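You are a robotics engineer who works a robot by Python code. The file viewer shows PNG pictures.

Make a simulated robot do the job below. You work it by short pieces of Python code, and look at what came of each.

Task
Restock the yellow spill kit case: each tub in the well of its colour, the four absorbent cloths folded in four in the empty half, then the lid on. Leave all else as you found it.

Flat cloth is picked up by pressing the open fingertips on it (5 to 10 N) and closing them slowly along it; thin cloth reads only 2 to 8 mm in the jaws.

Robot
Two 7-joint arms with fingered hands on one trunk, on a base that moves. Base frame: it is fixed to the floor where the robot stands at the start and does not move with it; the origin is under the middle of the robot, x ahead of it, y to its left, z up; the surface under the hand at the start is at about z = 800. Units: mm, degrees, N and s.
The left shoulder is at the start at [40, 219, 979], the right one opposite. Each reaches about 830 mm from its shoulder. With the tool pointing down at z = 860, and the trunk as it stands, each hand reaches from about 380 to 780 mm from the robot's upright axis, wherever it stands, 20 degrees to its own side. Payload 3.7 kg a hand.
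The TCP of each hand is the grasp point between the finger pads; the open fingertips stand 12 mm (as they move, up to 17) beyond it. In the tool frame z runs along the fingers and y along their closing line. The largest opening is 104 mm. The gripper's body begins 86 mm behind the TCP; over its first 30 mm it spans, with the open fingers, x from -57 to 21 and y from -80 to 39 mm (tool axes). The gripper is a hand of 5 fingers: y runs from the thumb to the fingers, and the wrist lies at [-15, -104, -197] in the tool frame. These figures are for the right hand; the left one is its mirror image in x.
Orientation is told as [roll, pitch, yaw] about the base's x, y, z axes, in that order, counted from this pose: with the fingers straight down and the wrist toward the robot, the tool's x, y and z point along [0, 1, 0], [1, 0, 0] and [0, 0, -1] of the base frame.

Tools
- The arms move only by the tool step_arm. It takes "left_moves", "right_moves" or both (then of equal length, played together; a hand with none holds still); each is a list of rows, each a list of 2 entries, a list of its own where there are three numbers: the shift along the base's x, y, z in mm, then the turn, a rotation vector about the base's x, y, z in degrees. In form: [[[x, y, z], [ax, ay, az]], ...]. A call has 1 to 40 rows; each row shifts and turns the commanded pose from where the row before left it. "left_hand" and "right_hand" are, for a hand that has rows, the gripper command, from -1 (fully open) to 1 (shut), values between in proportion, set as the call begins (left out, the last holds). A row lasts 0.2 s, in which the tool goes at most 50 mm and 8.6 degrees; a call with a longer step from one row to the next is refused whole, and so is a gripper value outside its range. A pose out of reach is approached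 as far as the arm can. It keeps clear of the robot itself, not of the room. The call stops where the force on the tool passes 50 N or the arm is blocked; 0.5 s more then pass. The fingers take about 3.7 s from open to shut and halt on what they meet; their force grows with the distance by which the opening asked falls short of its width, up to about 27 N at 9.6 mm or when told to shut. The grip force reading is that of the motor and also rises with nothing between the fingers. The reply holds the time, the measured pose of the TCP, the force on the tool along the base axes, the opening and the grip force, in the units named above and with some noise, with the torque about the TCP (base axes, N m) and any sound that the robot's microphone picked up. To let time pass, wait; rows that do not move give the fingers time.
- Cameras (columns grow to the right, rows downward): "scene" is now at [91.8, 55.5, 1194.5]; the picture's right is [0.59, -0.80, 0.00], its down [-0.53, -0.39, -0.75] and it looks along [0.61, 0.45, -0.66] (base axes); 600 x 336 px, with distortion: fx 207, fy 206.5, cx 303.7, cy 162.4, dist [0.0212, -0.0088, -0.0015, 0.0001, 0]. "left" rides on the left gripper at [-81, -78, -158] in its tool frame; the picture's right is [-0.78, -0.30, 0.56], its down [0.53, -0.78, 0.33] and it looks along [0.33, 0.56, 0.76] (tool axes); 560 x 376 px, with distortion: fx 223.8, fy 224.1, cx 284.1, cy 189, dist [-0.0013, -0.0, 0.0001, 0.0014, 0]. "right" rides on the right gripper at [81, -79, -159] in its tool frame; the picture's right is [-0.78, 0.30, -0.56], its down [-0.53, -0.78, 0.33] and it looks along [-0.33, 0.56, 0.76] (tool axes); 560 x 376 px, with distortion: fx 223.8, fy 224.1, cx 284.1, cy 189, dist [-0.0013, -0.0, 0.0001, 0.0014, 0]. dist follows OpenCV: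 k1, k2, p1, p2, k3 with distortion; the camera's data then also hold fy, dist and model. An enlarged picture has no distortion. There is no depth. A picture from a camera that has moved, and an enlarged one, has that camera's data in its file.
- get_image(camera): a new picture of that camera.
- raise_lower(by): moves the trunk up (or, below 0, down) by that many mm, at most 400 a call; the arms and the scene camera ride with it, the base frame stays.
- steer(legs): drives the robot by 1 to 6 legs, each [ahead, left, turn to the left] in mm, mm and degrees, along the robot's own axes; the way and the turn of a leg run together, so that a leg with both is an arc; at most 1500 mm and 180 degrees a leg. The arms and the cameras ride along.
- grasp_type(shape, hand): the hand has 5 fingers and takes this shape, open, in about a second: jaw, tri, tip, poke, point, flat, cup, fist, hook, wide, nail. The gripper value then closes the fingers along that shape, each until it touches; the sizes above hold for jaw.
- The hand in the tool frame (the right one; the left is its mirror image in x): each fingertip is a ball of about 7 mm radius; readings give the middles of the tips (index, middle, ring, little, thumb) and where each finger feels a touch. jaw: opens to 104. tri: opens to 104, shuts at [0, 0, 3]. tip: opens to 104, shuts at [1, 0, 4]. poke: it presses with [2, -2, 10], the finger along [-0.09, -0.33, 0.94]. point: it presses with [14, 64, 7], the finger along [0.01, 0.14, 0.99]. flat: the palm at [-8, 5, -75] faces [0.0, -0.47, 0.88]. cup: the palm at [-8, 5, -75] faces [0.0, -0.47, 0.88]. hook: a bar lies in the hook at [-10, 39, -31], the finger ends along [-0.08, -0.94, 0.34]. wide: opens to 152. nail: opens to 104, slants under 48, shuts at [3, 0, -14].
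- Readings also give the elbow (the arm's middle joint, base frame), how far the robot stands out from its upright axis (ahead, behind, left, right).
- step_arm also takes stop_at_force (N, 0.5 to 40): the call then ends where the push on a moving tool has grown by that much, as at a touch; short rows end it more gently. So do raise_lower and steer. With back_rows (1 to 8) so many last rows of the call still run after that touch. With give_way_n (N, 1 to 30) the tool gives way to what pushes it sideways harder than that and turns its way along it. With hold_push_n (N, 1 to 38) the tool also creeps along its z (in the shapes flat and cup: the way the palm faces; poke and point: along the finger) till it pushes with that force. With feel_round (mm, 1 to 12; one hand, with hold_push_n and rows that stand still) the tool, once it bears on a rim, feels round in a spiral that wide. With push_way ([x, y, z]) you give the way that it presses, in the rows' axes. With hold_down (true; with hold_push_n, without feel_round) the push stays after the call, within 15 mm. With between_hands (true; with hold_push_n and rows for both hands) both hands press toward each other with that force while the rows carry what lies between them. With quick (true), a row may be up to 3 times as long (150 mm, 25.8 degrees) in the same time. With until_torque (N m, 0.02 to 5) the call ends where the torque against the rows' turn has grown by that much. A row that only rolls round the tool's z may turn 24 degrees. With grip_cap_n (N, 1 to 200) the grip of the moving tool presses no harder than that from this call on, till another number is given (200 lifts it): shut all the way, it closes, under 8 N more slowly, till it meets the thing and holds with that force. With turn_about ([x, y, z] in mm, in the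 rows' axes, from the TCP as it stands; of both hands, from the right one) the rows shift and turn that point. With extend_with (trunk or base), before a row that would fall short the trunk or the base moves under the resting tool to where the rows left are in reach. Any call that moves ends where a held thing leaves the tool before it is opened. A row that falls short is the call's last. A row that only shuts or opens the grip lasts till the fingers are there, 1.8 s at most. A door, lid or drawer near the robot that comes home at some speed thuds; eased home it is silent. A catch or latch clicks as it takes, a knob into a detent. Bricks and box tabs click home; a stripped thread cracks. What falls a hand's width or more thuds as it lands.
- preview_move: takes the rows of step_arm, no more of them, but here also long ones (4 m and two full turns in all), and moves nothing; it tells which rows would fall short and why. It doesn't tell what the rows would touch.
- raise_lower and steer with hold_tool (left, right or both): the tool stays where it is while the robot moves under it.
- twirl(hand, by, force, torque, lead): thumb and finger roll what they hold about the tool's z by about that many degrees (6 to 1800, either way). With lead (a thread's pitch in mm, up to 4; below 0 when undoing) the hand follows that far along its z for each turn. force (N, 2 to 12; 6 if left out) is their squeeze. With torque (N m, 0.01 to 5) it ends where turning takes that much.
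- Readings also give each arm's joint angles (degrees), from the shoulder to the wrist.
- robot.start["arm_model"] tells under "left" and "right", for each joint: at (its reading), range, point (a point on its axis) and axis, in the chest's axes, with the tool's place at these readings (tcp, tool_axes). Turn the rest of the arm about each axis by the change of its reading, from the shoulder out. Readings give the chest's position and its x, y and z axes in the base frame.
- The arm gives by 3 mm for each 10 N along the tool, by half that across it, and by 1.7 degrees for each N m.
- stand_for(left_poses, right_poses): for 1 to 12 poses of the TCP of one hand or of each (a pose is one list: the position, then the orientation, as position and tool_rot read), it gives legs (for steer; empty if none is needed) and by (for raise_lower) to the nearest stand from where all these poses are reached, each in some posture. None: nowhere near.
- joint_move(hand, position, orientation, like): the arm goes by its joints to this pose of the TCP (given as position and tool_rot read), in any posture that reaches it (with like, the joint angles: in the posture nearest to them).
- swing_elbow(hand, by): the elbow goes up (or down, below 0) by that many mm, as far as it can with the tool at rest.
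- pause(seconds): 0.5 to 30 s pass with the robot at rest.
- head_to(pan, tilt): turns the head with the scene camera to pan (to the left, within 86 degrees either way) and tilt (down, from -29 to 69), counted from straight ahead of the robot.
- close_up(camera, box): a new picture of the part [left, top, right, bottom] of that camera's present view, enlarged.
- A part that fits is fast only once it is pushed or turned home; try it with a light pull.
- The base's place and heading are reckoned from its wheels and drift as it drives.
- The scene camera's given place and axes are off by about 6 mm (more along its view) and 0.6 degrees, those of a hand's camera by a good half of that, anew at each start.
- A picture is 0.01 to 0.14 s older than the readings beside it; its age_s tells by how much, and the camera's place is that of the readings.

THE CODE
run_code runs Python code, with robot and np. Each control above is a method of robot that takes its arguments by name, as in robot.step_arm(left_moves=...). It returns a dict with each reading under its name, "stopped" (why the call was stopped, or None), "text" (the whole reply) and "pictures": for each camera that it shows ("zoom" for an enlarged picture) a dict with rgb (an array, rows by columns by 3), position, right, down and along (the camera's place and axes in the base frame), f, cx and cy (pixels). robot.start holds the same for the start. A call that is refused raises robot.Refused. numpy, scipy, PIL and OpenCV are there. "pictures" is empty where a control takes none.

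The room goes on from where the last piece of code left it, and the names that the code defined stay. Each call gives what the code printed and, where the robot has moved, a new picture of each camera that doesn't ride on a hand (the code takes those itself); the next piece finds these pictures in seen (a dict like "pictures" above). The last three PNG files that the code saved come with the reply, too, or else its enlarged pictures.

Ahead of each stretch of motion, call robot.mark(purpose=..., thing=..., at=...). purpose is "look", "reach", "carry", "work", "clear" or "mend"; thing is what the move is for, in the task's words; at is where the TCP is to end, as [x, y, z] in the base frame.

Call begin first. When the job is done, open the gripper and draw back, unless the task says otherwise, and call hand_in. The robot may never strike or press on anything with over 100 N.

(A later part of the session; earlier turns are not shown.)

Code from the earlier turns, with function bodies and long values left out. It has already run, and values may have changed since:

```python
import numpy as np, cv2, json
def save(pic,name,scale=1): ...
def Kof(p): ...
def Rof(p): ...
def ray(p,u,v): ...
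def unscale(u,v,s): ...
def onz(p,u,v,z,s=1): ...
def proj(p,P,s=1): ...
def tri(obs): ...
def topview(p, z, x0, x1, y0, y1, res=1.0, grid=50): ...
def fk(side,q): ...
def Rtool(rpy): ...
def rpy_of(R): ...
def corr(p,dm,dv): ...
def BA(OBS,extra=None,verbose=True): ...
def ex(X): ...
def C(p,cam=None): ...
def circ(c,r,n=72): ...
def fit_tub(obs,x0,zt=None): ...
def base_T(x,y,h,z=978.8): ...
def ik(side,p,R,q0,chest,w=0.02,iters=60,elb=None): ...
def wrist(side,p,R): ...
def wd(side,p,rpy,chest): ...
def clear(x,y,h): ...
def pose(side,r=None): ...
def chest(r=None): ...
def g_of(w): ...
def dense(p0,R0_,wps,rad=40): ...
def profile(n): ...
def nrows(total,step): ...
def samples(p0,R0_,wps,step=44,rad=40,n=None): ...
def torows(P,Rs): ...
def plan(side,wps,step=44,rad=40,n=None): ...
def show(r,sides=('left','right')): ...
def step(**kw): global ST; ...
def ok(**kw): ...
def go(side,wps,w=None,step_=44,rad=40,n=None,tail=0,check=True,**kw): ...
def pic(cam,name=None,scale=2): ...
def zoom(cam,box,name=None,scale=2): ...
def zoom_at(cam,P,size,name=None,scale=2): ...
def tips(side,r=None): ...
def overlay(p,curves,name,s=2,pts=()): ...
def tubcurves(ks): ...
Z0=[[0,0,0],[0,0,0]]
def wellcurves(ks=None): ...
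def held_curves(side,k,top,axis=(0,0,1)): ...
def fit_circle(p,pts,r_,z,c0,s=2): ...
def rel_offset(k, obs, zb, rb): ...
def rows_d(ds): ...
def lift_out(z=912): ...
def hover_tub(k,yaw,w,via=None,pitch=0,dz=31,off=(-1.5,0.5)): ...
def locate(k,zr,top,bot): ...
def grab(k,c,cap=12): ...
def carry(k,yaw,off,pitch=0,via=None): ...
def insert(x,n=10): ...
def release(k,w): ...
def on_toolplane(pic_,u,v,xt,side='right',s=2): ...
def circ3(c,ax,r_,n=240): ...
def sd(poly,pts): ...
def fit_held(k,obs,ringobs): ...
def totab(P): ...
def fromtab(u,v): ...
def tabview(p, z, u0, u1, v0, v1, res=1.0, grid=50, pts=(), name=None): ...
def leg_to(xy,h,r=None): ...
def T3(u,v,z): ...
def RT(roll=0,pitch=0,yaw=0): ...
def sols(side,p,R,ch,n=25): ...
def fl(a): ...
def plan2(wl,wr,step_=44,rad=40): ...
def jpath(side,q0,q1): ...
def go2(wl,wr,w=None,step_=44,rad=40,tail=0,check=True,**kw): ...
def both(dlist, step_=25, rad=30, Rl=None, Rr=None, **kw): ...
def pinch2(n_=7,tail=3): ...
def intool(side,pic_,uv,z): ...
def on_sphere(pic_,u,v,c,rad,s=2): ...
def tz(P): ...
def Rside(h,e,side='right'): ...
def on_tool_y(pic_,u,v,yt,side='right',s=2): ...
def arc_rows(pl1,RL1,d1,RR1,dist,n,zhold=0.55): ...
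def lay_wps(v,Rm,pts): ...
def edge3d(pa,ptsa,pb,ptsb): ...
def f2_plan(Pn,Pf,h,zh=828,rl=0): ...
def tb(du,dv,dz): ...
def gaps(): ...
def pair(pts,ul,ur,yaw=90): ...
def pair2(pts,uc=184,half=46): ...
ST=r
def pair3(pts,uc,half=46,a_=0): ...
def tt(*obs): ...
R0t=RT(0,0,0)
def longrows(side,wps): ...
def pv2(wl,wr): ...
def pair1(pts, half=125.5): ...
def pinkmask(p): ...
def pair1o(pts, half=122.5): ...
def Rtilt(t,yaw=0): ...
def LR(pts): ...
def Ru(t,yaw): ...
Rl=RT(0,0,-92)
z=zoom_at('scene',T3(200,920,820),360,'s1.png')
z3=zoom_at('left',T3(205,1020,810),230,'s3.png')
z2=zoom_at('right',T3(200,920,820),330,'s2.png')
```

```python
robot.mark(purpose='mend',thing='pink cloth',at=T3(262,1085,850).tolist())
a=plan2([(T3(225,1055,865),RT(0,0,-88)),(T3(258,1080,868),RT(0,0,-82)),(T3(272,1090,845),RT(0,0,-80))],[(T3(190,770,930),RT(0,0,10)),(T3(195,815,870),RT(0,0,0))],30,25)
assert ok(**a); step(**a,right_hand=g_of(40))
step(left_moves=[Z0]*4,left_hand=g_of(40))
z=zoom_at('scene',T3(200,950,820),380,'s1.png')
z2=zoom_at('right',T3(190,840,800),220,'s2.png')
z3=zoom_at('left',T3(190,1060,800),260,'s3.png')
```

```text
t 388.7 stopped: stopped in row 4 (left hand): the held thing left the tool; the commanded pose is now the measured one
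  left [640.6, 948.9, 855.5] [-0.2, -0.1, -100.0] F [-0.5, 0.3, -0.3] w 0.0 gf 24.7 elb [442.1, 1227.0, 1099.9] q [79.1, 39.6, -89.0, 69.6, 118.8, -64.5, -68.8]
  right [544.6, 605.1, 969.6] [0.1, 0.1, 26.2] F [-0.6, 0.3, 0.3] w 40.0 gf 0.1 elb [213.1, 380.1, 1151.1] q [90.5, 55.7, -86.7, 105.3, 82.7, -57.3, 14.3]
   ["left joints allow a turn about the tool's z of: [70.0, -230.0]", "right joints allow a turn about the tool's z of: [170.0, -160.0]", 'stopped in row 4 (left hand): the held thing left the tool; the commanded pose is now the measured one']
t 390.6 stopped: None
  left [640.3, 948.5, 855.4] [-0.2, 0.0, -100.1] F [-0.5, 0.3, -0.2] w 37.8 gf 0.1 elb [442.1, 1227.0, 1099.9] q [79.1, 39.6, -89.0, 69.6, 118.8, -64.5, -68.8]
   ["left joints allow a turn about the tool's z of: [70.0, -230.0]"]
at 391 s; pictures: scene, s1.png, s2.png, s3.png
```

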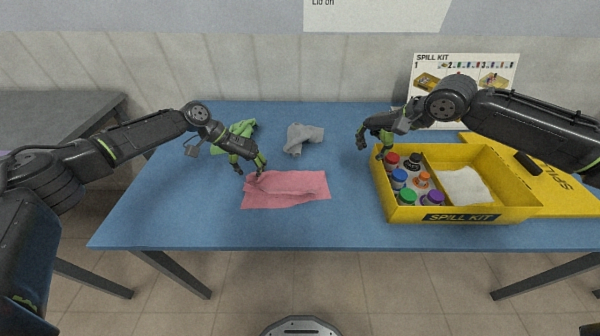

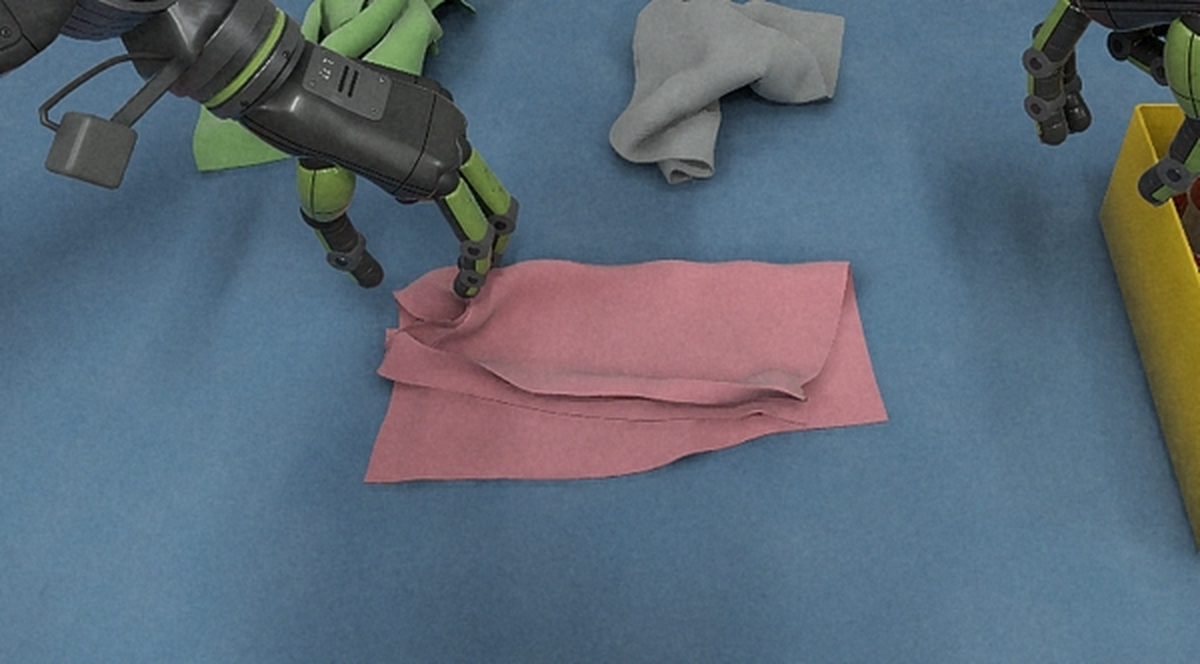

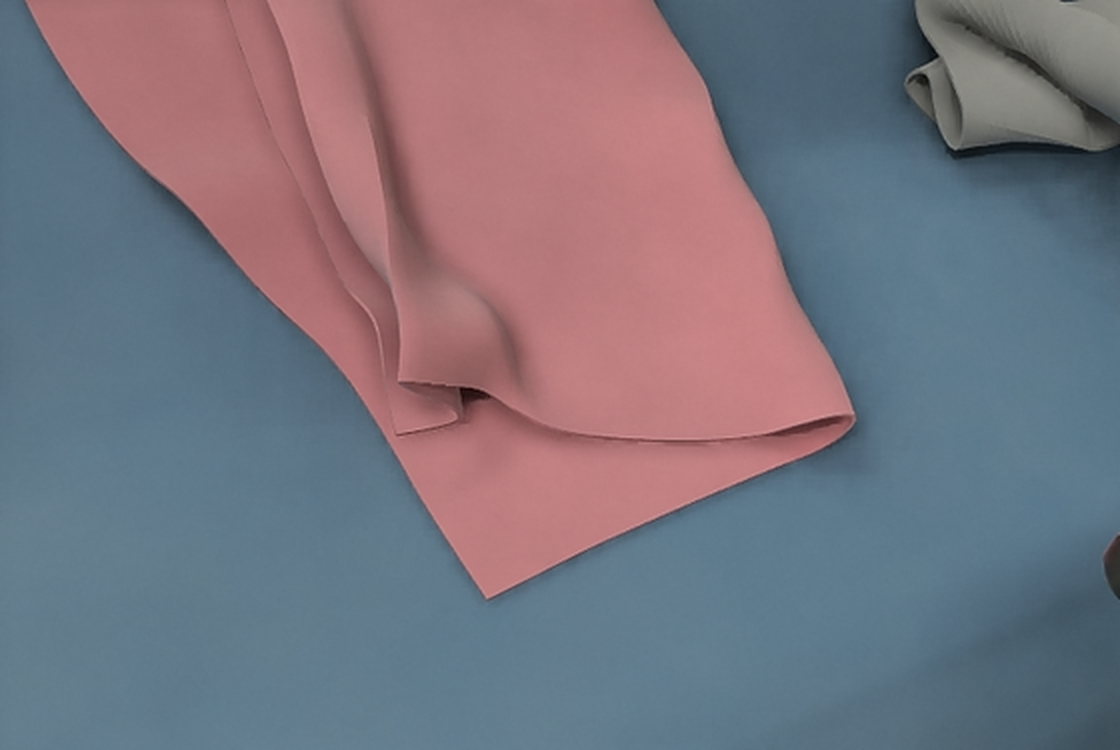

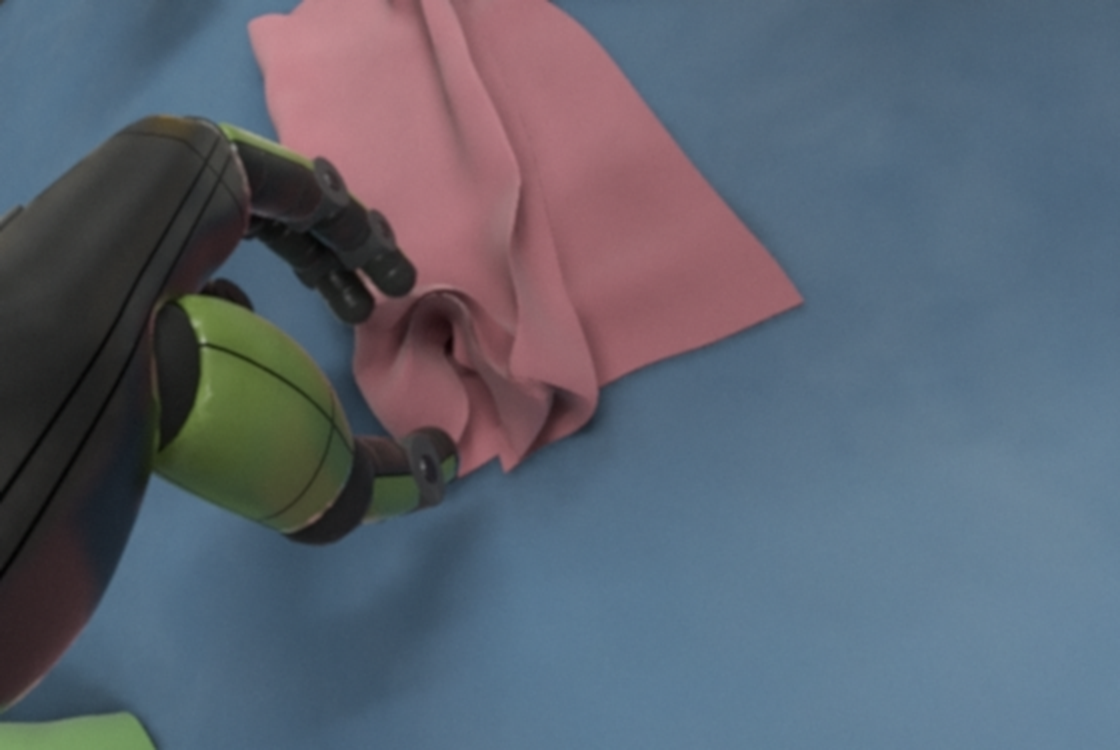

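```python
tt((z,806,399),(z2,400,380)); tt((z,804,423),(z2,396,434)); tt((z,887,420),(z2,487,599))
za=zoom_at('scene',T3(180,1040,810),130,'s1.png'); zb=zoom_at('left',T3(175,1040,810),150,'s2.png'); zc=zoom_at('right',T3(180,1030,810),170,'s3.png')
```

```text
[147. 836. 830.] [0.0, 0.0] in right tool [137.  51. 140.]
[148. 834. 804.] [1.2, 1.2] in right tool [135.  51. 166.]
[151. 789. 803.] [0.6, 0.6] in right tool [ 97.  26. 167.]
at 391 s; pictures: s1.png, s2.png, s3.png
```

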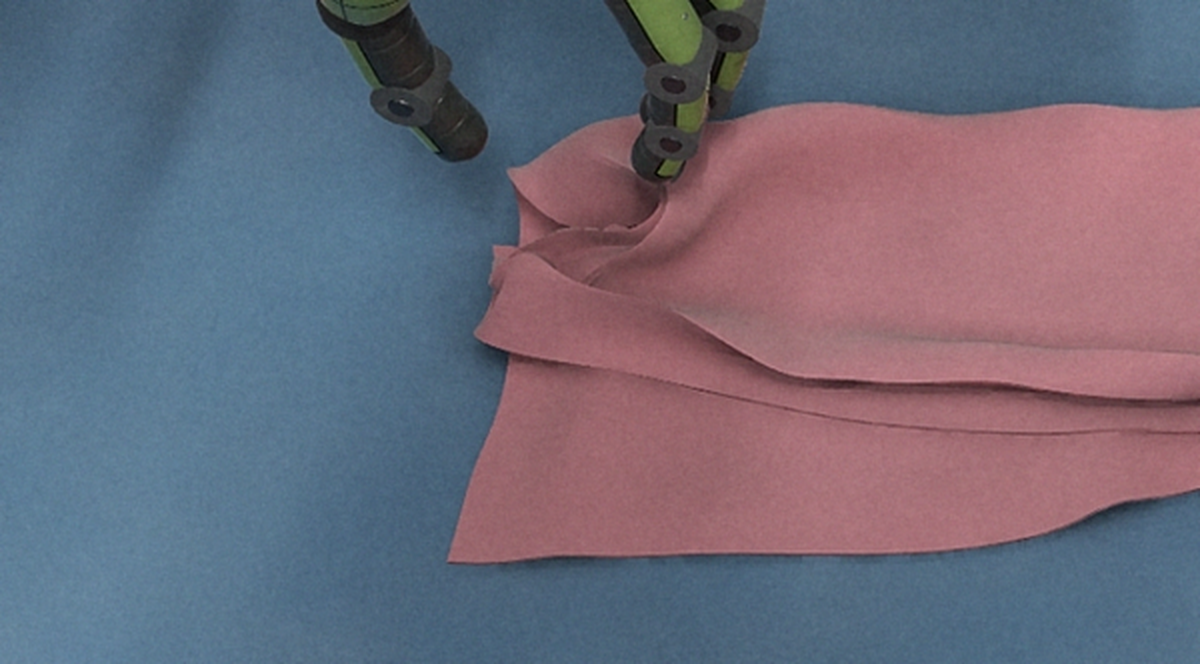

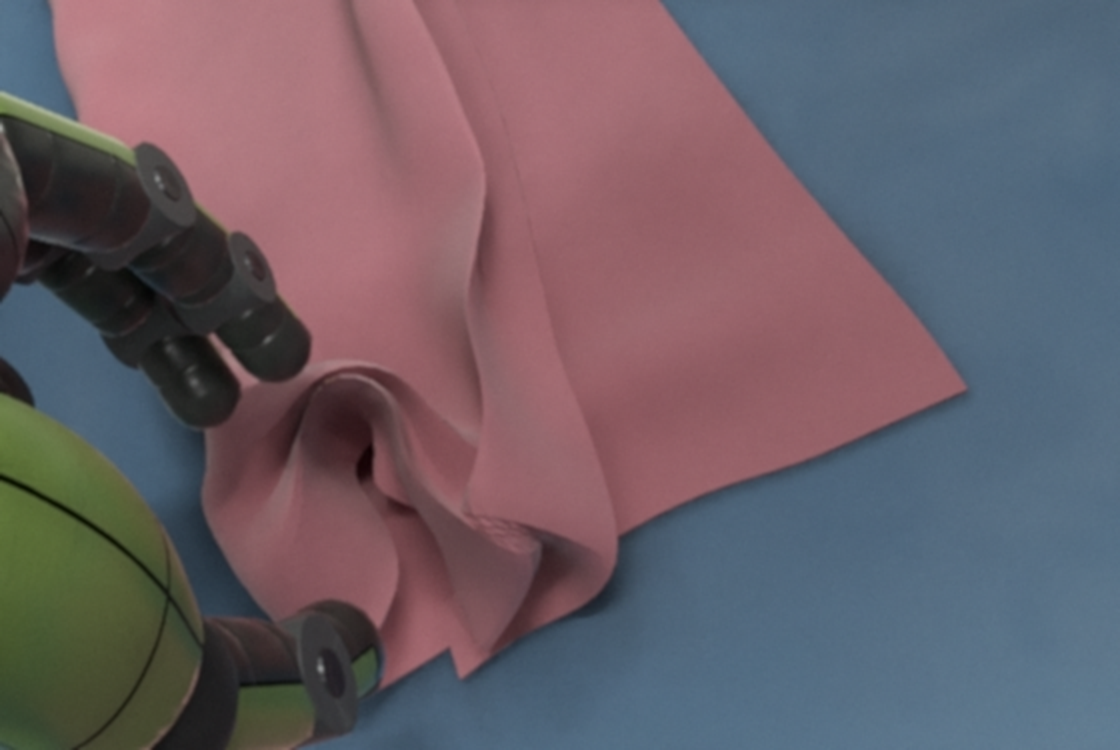

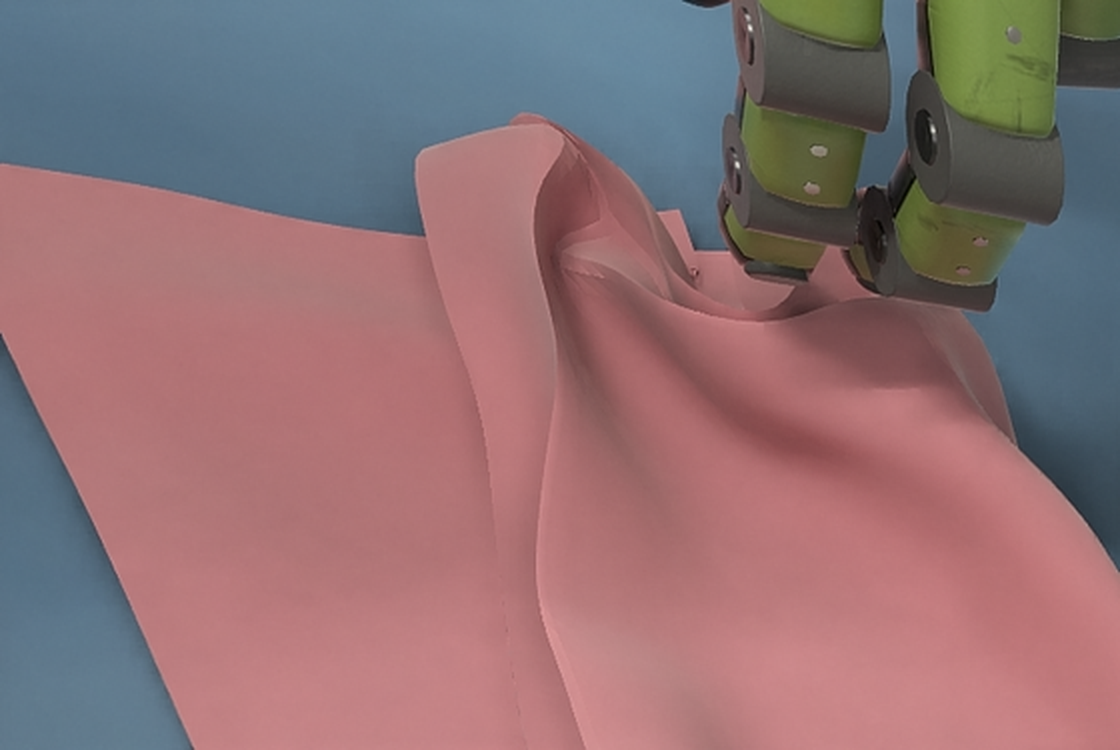

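```python
robot.mark(purpose='mend',thing='pink cloth',at=T3(194,813,816).tolist())
go2([(T3(200,1075,890),RT(0,0,-60)),(T3(130,1090,880),RT(0,0,-10)),(T3(118,1075,850),RT(0,0,-4))],[(T3(194,770,900),RT(0,0,5)),(T3(194,796,830),R0t),(T3(194,802,817),R0t)],step_=38,rad=25)
go('right',[(T3(197,870,817),R0t)],step_=18)
go2([(T3(116,1052,825),R0t),(T3(122,1047,816),R0t),(T3(162,1047,816),R0t)],[(T3(196,850,822),R0t),(T3(194,813,822),R0t)],step_=16,rad=8,tail=1)
z=zoom_at('scene',T3(200,930,820),360,'s1.png')
z2=zoom_at('right',T3(195,825,800),170,'s2.png')
z3=zoom_at('left',T3(165,1045,800),170,'s3.png')
```

```text
t 394.7 stopped: None
  left [545.3, 989.6, 850.0] [-0.1, -0.1, -14.7] F [-0.2, 0.2, -0.1] w 37.8 gf 0.2 elb [388.9, 1311.1, 1116.0] q [81.3, 57.7, -101.6, 126.5, 37.3, -66.7, 79.5]
  right [568.6, 708.3, 817.3] [0.0, 0.1, -10.7] F [-0.1, 0.1, 0.2] w 40.0 gf 0.0 elb [310.1, 468.0, 1076.2] q [75.7, 30.8, -96.6, 102.2, 37.3, -71.1, 82.9]
   ["left joints allow a turn about the tool's z of: [230.0, -100.0]", "right joints allow a turn about the tool's z of: [150.0, -50.0]"]
t 396.9 stopped: None
  right [584.8, 773.5, 816.5] [0.0, 0.0, -10.7] F [-0.3, 0.2, 0.2] w 40.0 gf 0.1 elb [341.9, 522.1, 1063.9] q [74.4, 19.4, -94.9, 95.1, 36.9, -75.3, 84.6]
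   ["right joints allow a turn about the tool's z of: [110.0, -140.0]"]
t 399.0 stopped: None
  left [583.6, 954.5, 816.5] [0.1, 0.0, -10.8] F [-0.5, 0.4, -0.4] w 37.8 gf 0.0 elb [422.1, 1264.1, 1096.1] q [78.0, 47.0, -101.6, 114.2, 35.3, -66.7, 83.8]
  right [571.1, 718.5, 822.4] [0.0, 0.1, -11.2] F [-0.1, 0.4, -0.1] w 40.0 gf 0.1 elb [316.0, 475.9, 1073.1] q [75.2, 29.1, -95.1, 101.7, 37.4, -73.2, 82.9]
   ["left joints allow a turn about the tool's z of: [50.0, -110.0]", "right joints allow a turn about the tool's z of: [140.0, -160.0]"]
at 399 s; pictures: scene, s1.png, s2.png, s3.png
```

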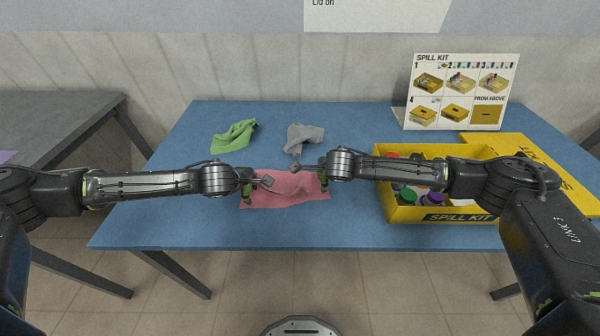

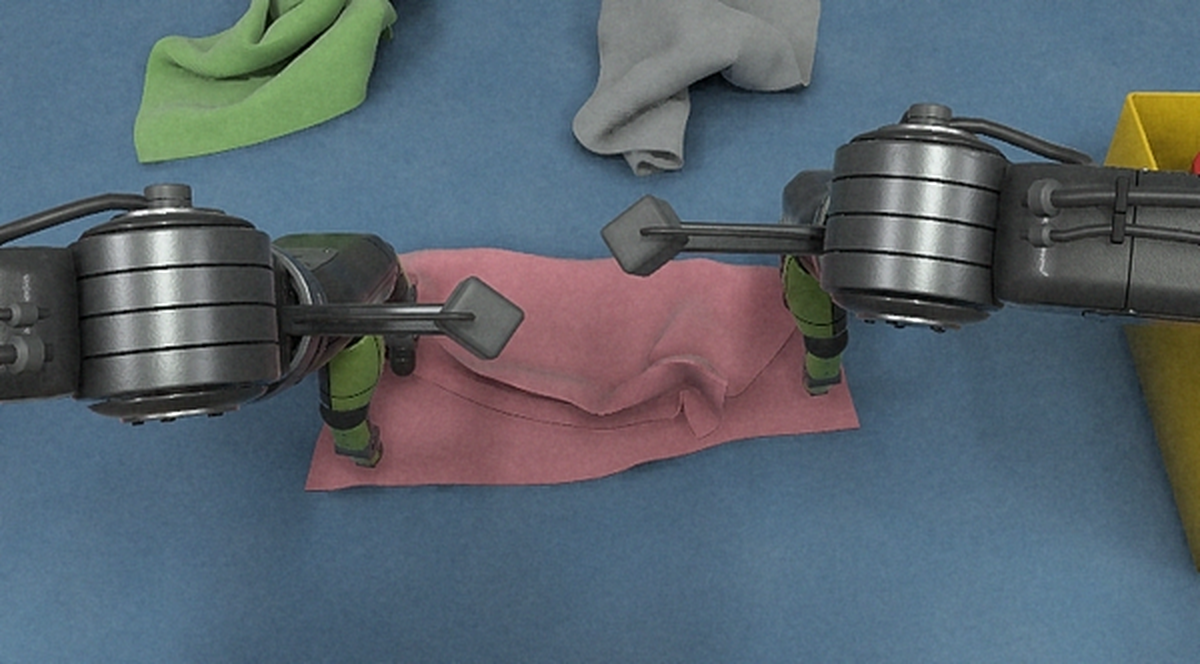

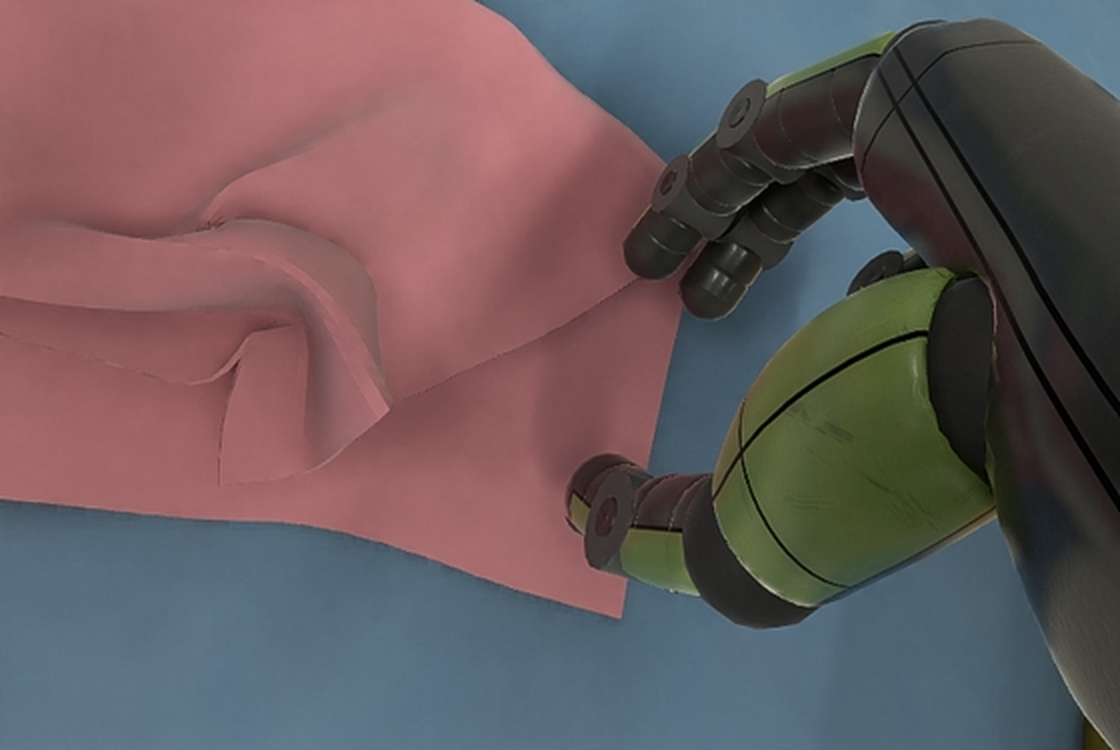

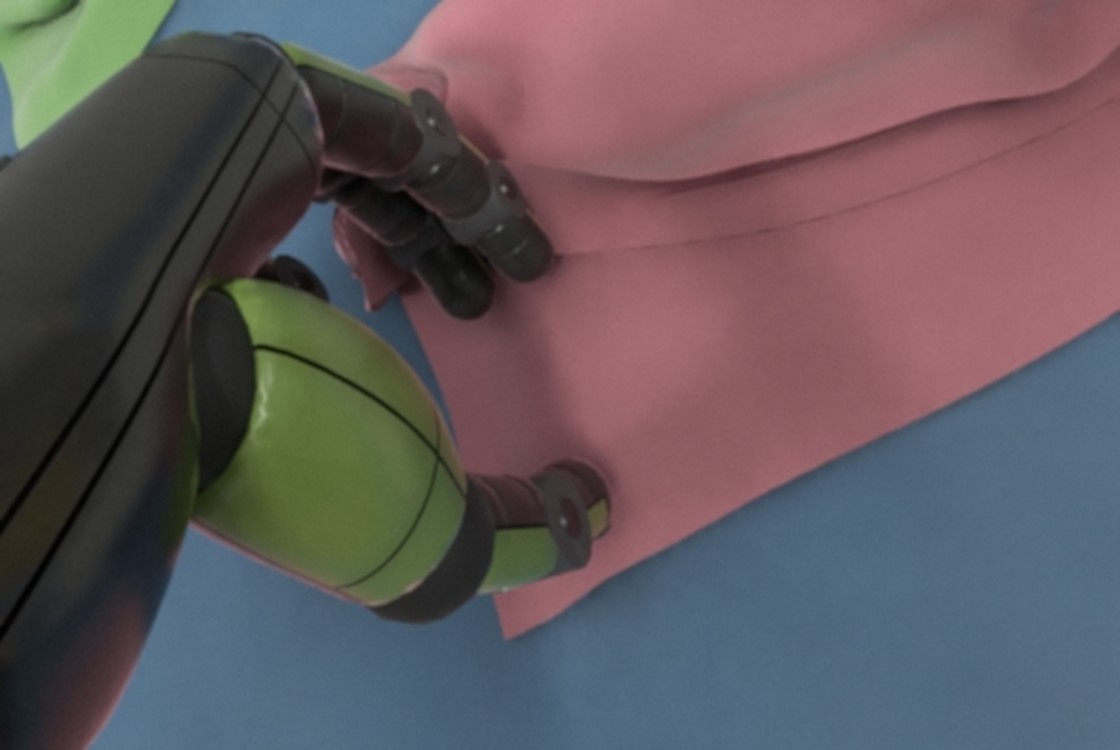

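```python
np.set_printoptions(suppress=True)
print('R corner,edge,side,side2',intool('right',z2,[(622,618),(480,580),(650,460),(680,320)],800).round(1))
print('R Tedge',intool('right',z2,[(640,281),(570,322),(500,352),(430,385)],804).round(1))
print('L corner,edge,side,side2',intool('left',z3,[(506,641),(605,580),(455,440),(403,297)],800).round(1))
print('L Tedge',intool('left',z3,[(555,255),(650,247)],804).round(1))
print(ST['right_fingertips'],ST['left_fingertips'])
```

```text
R corner,edge,side,side2 [[-21.  -39.8  22.5]
 [ 11.9 -45.   22.5]
 [-15.6  -6.4  22.4]
 [-11.3  29.2  22.3]]
R Tedge [[  4.4  30.   18.3]
 [ 16.9  10.9  18.4]
 [ 28.8  -3.6  18.4]
 [ 39.1 -17.   18.4]]
L corner,edge,side,side2 [[ 31.3 -42.1  16.6]
 [  5.  -39.9  16.5]
 [ 29.6   2.5  16.6]
 [ 32.7  44.7  16.6]]
L Tedge [[-12.9  27.5  12.5]
 [-34.   16.1  12.4]]
[[9.0, 26.5, 3.2], [-8.9, 27.0, 3.9], [-24.7, -7.4, -55.9], [-35.3, -9.5, -61.3], [0.3, -27.1, 3.0]] [[-9.6, 27.4, 4.4], [8.2, 27.3, 4.0], [24.8, -6.5, -56.0], [35.8, -7.9, -61.9], [1.0, -27.8, 3.2]]
at 399 s; pictures: none, as the robot has not moved
```

```python
a=plan2([(T3(161.5,1053,817),R0t)],[(T3(188,812,820),RT(0,0,-3))],12)
step(**a,right_hand=g_of(34))
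step(left_moves=rows_d([[0,0,-3],[0,0,-2]])+[Z0]*3,right_moves=rows_d([[0,0,-5],[0,0,-3.5]])+[Z0]*3,hold_push_n=7)
step(left_moves=[Z0]*4,right_moves=[Z0]*4,left_hand=1,right_hand=1,hold_push_n=7)
gaps()
z=zoom_at('scene',T3(200,930,820),360,'s1.png')
z2=zoom_at('right',T3(195,825,800),170,'s2.png')
z3=zoom_at('left',T3(165,1045,800),170,'s3.png')
```

```text
t 400.5 stopped: None
  left [583.7, 960.2, 815.7] [0.1, 0.0, -10.8] F [-0.3, 0.0, -0.4] w 37.8 gf 0.0 elb [418.2, 1269.0, 1096.0] q [77.9, 48.0, -101.6, 114.5, 35.3, -66.2, 83.3]
  right [565.1, 719.0, 820.4] [0.0, -0.2, -13.5] F [0.0, 0.2, 0.0] w 34.3 gf 0.1 elb [317.1, 477.0, 1073.2] q [75.3, 28.8, -95.9, 102.9, 36.4, -75.3, 86.5]
   ["left joints allow a turn about the tool's z of: [40.0, -110.0]", "right joints allow a turn about the tool's z of: [120.0, -180.0]"]
t 402.0 stopped: None
  left [584.8, 959.7, 811.4] [0.0, -0.4, -10.9] F [-1.2, 0.1, 6.3] w 42.1 gf 0.1 elb [418.1, 1268.0, 1091.9] q [77.0, 47.8, -101.5, 113.7, 34.1, -65.5, 83.5]
  right [565.2, 719.7, 809.2] [0.0, -0.1, -13.5] F [-1.4, -0.2, 8.0] w 35.1 gf 0.1 elb [315.9, 479.9, 1065.0] q [73.9, 28.3, -96.1, 101.5, 35.3, -74.2, 86.5]
   ["left joints allow a turn about the tool's z of: [40.0, -110.0]", "right joints allow a turn about the tool's z of: [130.0, -50.0]"]
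t 405.3 stopped: None
  left [584.3, 959.4, 812.6] [0.0, -0.2, -10.9] F [-0.2, -0.2, 7.2] w 0.0 gf 26.8 elb [419.2, 1268.0, 1092.9] q [77.1, 47.7, -101.4, 113.9, 34.5, -65.8, 83.4]
  right [565.5, 720.1, 808.0] [0.1, -0.4, -13.5] F [-0.8, 0.6, 7.0] w 0.0 gf 27.4 elb [316.0, 480.0, 1064.2] q [73.6, 28.3, -96.2, 101.6, 34.7, -74.2, 86.7]
   ["left joints allow a turn about the tool's z of: [40.0, -110.0]", "right joints allow a turn about the tool's z of: [130.0, -50.0]"]
{'left': (np.float64(12.2), 26.8, [[-9.0, 1.1, 2.1], [8.1, 2.2, 3.3], [0.3, -10.6, 3.1]]), 'right': (np.float64(-1.0), 27.4, [[7.9, -0.6, 3.2], [-9.7, 0.4, 2.8], [-0.6, 0.9, 0.8]])}
at 405 s; pictures: scene, s1.png, s2.png, s3.png
```

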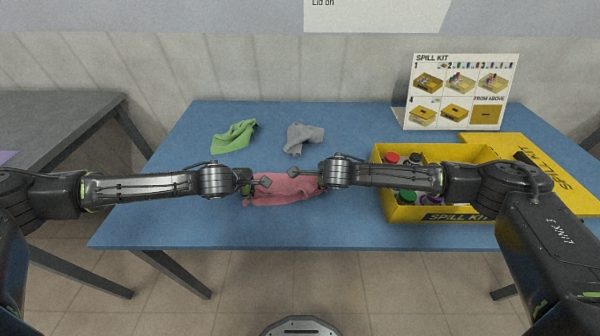

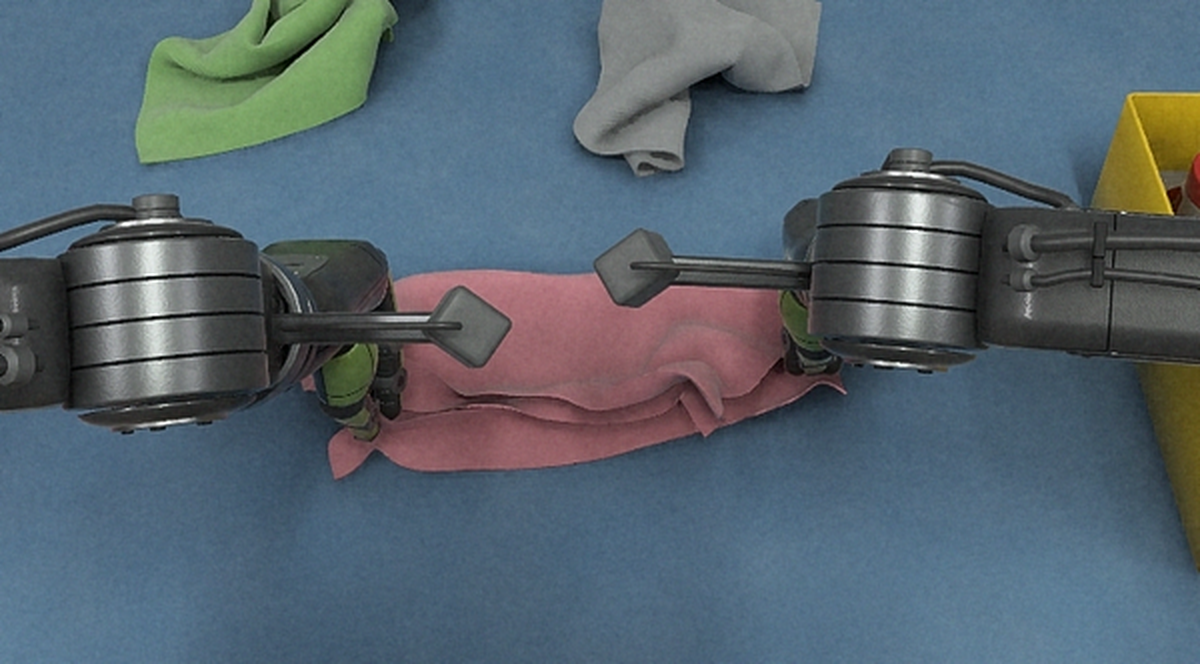

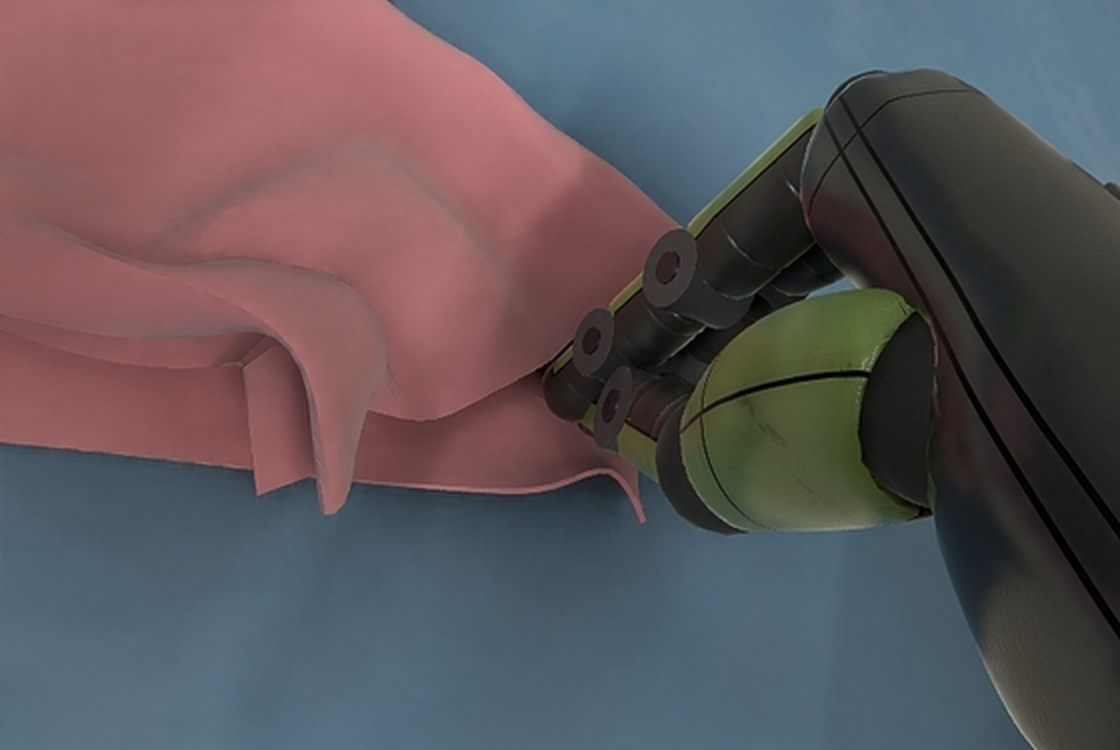

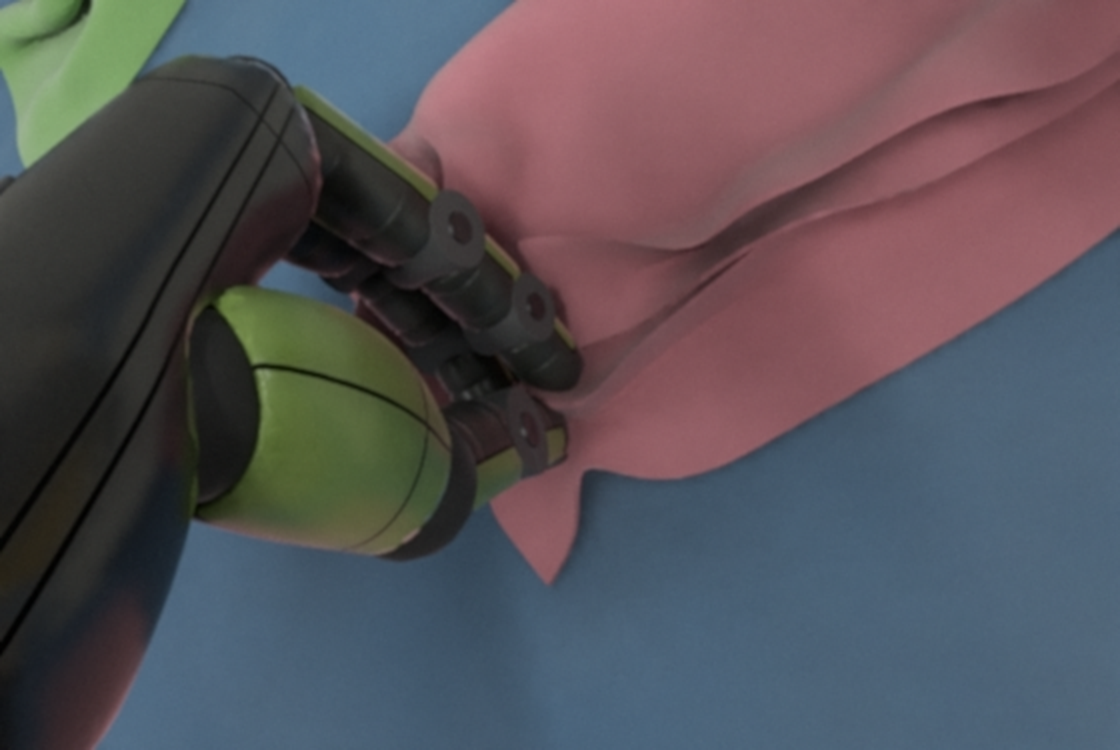

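```python
robot.mark(purpose='mend',thing='pink cloth',at=T3(160,990,1200).tolist())
a=plan2([(T3(158,1052,850),R0t),(T3(150,1040,930),R0t)],[(T3(188,810,860),RT(0,0,0)),(T3(170,740,940),RT(0,-10,20))],24,25)
assert ok(**a); step(**a,right_hand=g_of(36))
gaps()
z=zoom_at('scene',T3(180,950,860),380,'s1.png')
z3=zoom_at('left',pose('left')[0],200,'s3.png')
```

```text
t 407.6 stopped: None
  left [569.4, 950.3, 926.4] [0.0, 0.1, -10.7] F [-0.2, 0.1, -0.6] w 0.0 gf 27.0 elb [420.2, 1274.1, 1146.0] q [89.8, 49.3, -94.6, 122.4, 51.0, -77.2, 79.3]
  right [532.7, 650.3, 936.6] [-0.1, -9.7, 8.8] F [-0.3, 0.0, 0.0] w 37.3 gf 0.0 elb [219.0, 384.1, 1132.1] q [85.4, 54.3, -91.3, 121.7, 45.8, -58.2, 59.8]
   ["left joints allow a turn about the tool's z of: [220.0, -110.0]", "right joints allow a turn about the tool's z of: [120.0, -210.0]"]
{'left': (np.float64(11.0), 27.0, [[-9.0, 1.1, 2.1], [8.1, 2.2, 3.3], [0.2, -9.3, 2.8]]), 'right': (np.float64(50.4), 0.0, [[7.8, 24.2, 3.9], [-8.2, 24.7, 3.1], [-0.1, -26.0, 2.7]])}
at 408 s; pictures: scene, s1.png, s3.png
```

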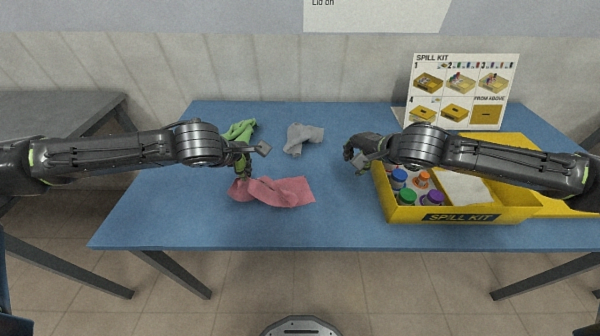

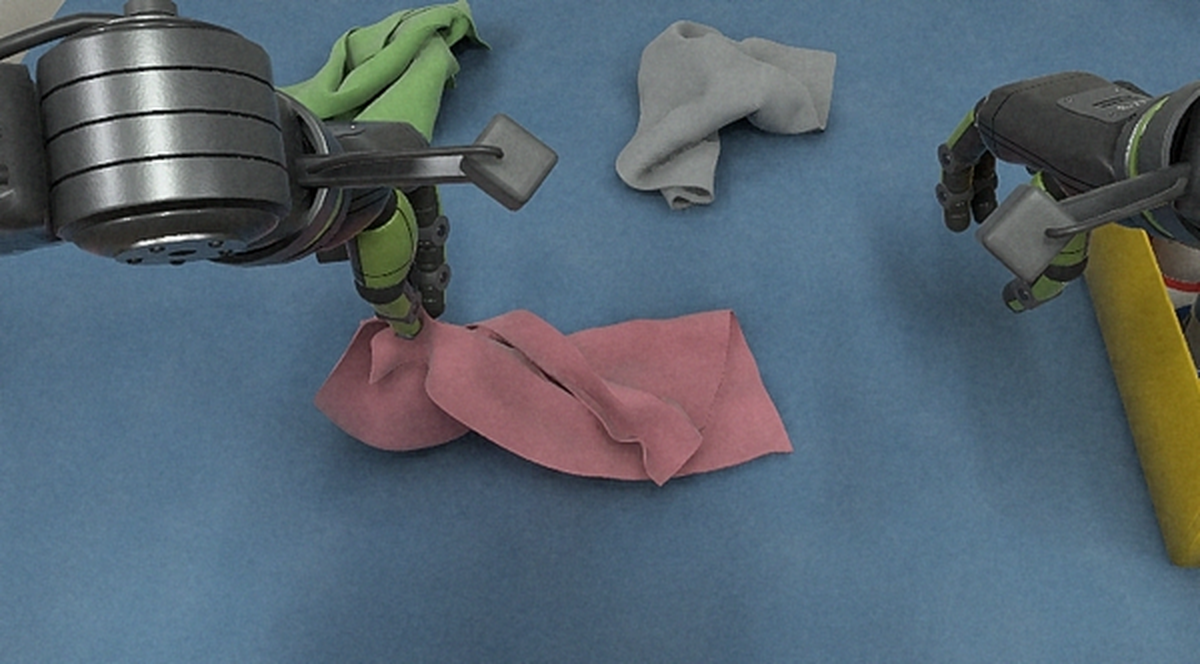

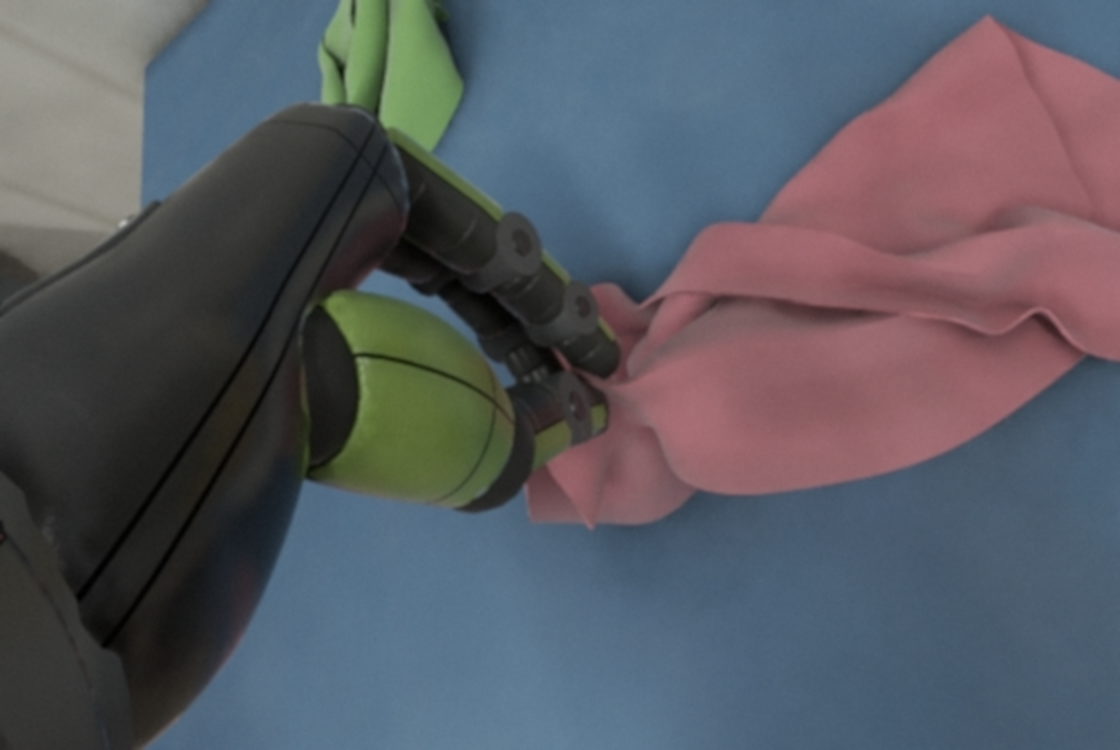

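```python
go('left',[(T3(150,1010,1050),R0t),(T3(150,985,1200),R0t)],step_=30,rad=40,tail=3)
gaps()
z=zoom_at('scene',T3(150,975,1020),480,'s1.png')
z3=pic('left','s3.png'); z2=pic('right','s2.png')
```

```text
t 411.5 stopped: None
  left [560.1, 896.7, 1200.1] [-0.1, 0.2, -10.6] F [-0.4, 0.0, -0.4] w 0.0 gf 26.8 elb [427.1, 1199.3, 1280.0] q [117.8, 32.8, -76.9, 99.8, 83.5, -99.6, 66.3]
   ["left joints allow a turn about the tool's z of: [130.0, -100.0]"]
{'left': (np.float64(11.0), 26.8, [[-9.0, 1.1, 2.1], [8.1, 2.2, 3.3], [0.2, -9.3, 2.8]]), 'right': (np.float64(50.4), 0.1, [[7.8, 24.2, 3.9], [-8.2, 24.7, 3.1], [-0.1, -26.0, 2.7]])}
at 413 s; pictures: scene, s1.png, s3.png, s2.png
```

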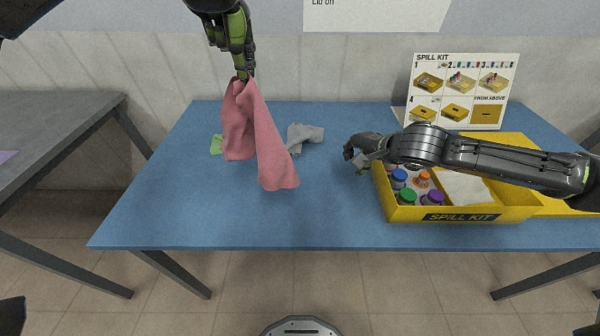

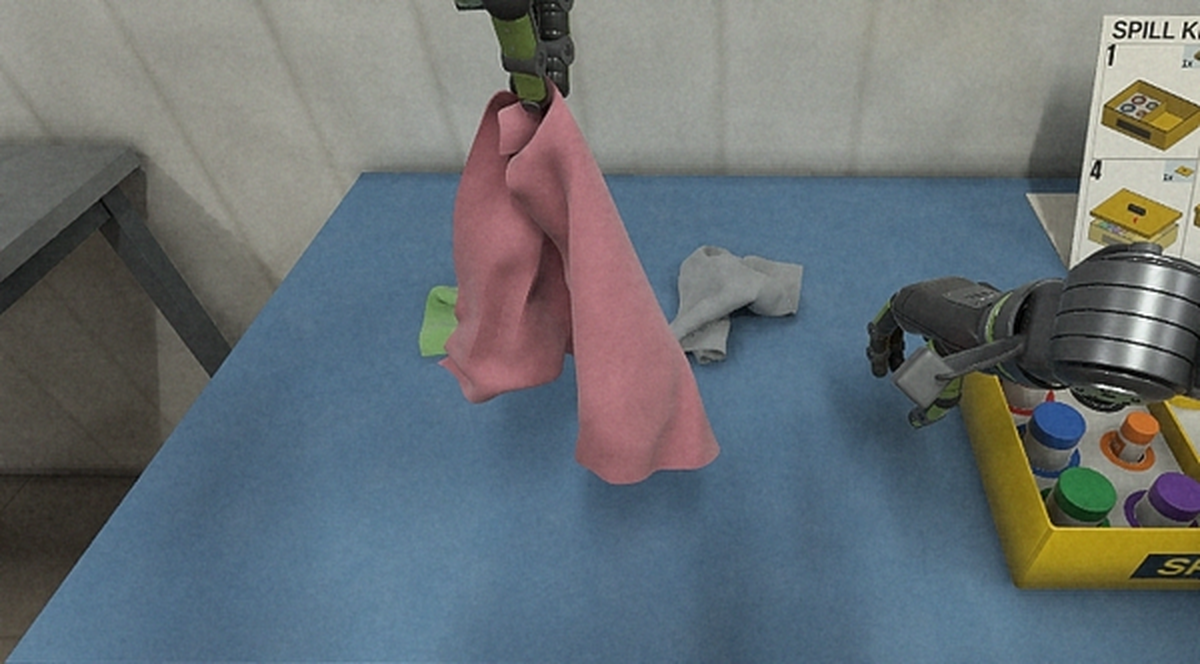

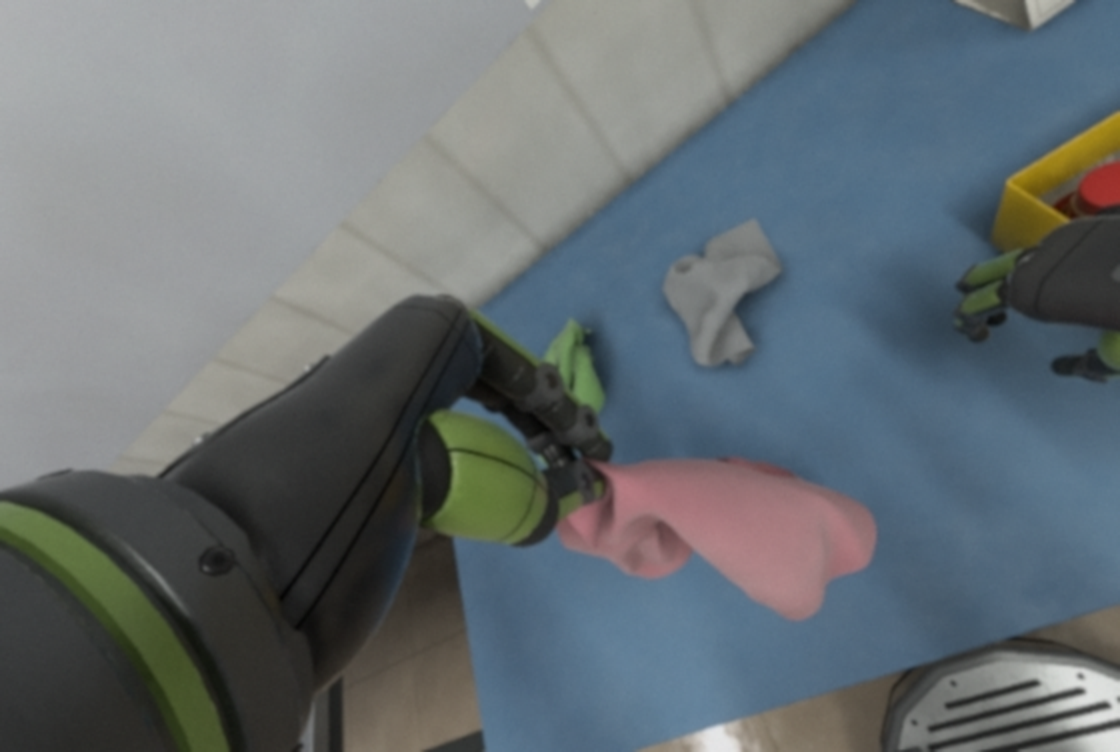

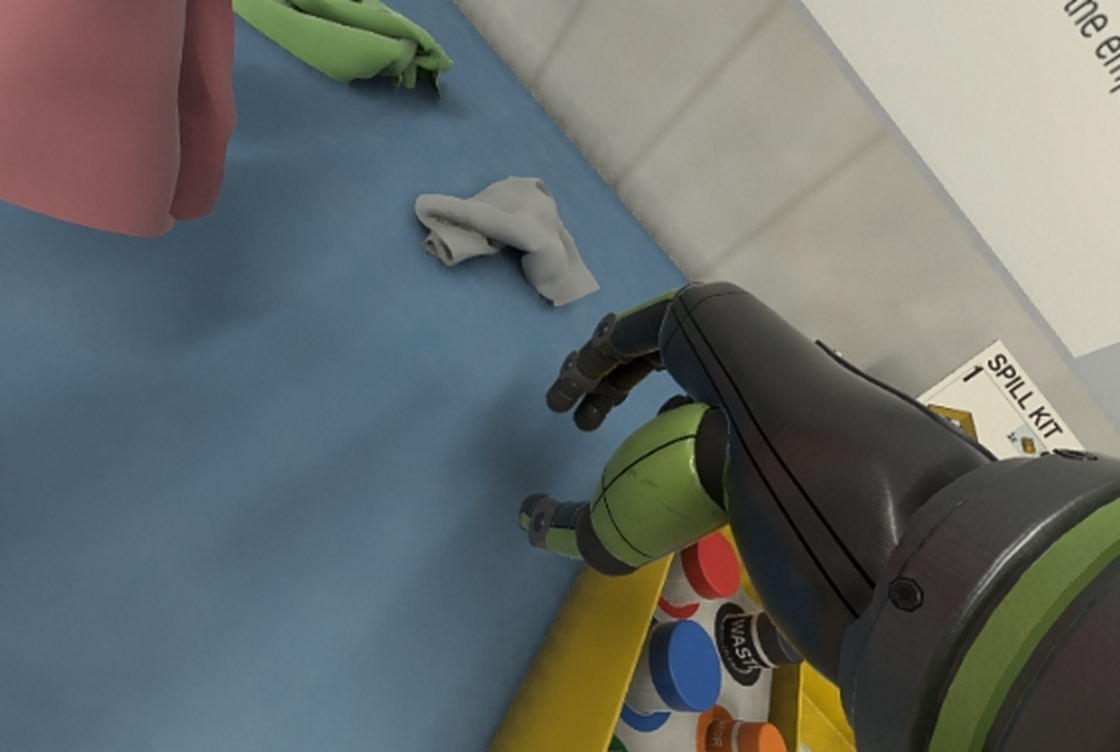

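```python
z=zoom_at('scene',T3(130,965,1020),330,'s1.png')
z3=zoom_at('left',T3(130,965,1020),330,'s3.png'); z2=zoom('right',[0,0,190,128],'s2.png')
```

```text
at 416 s; pictures: s1.png, s3.png, s2.png
```

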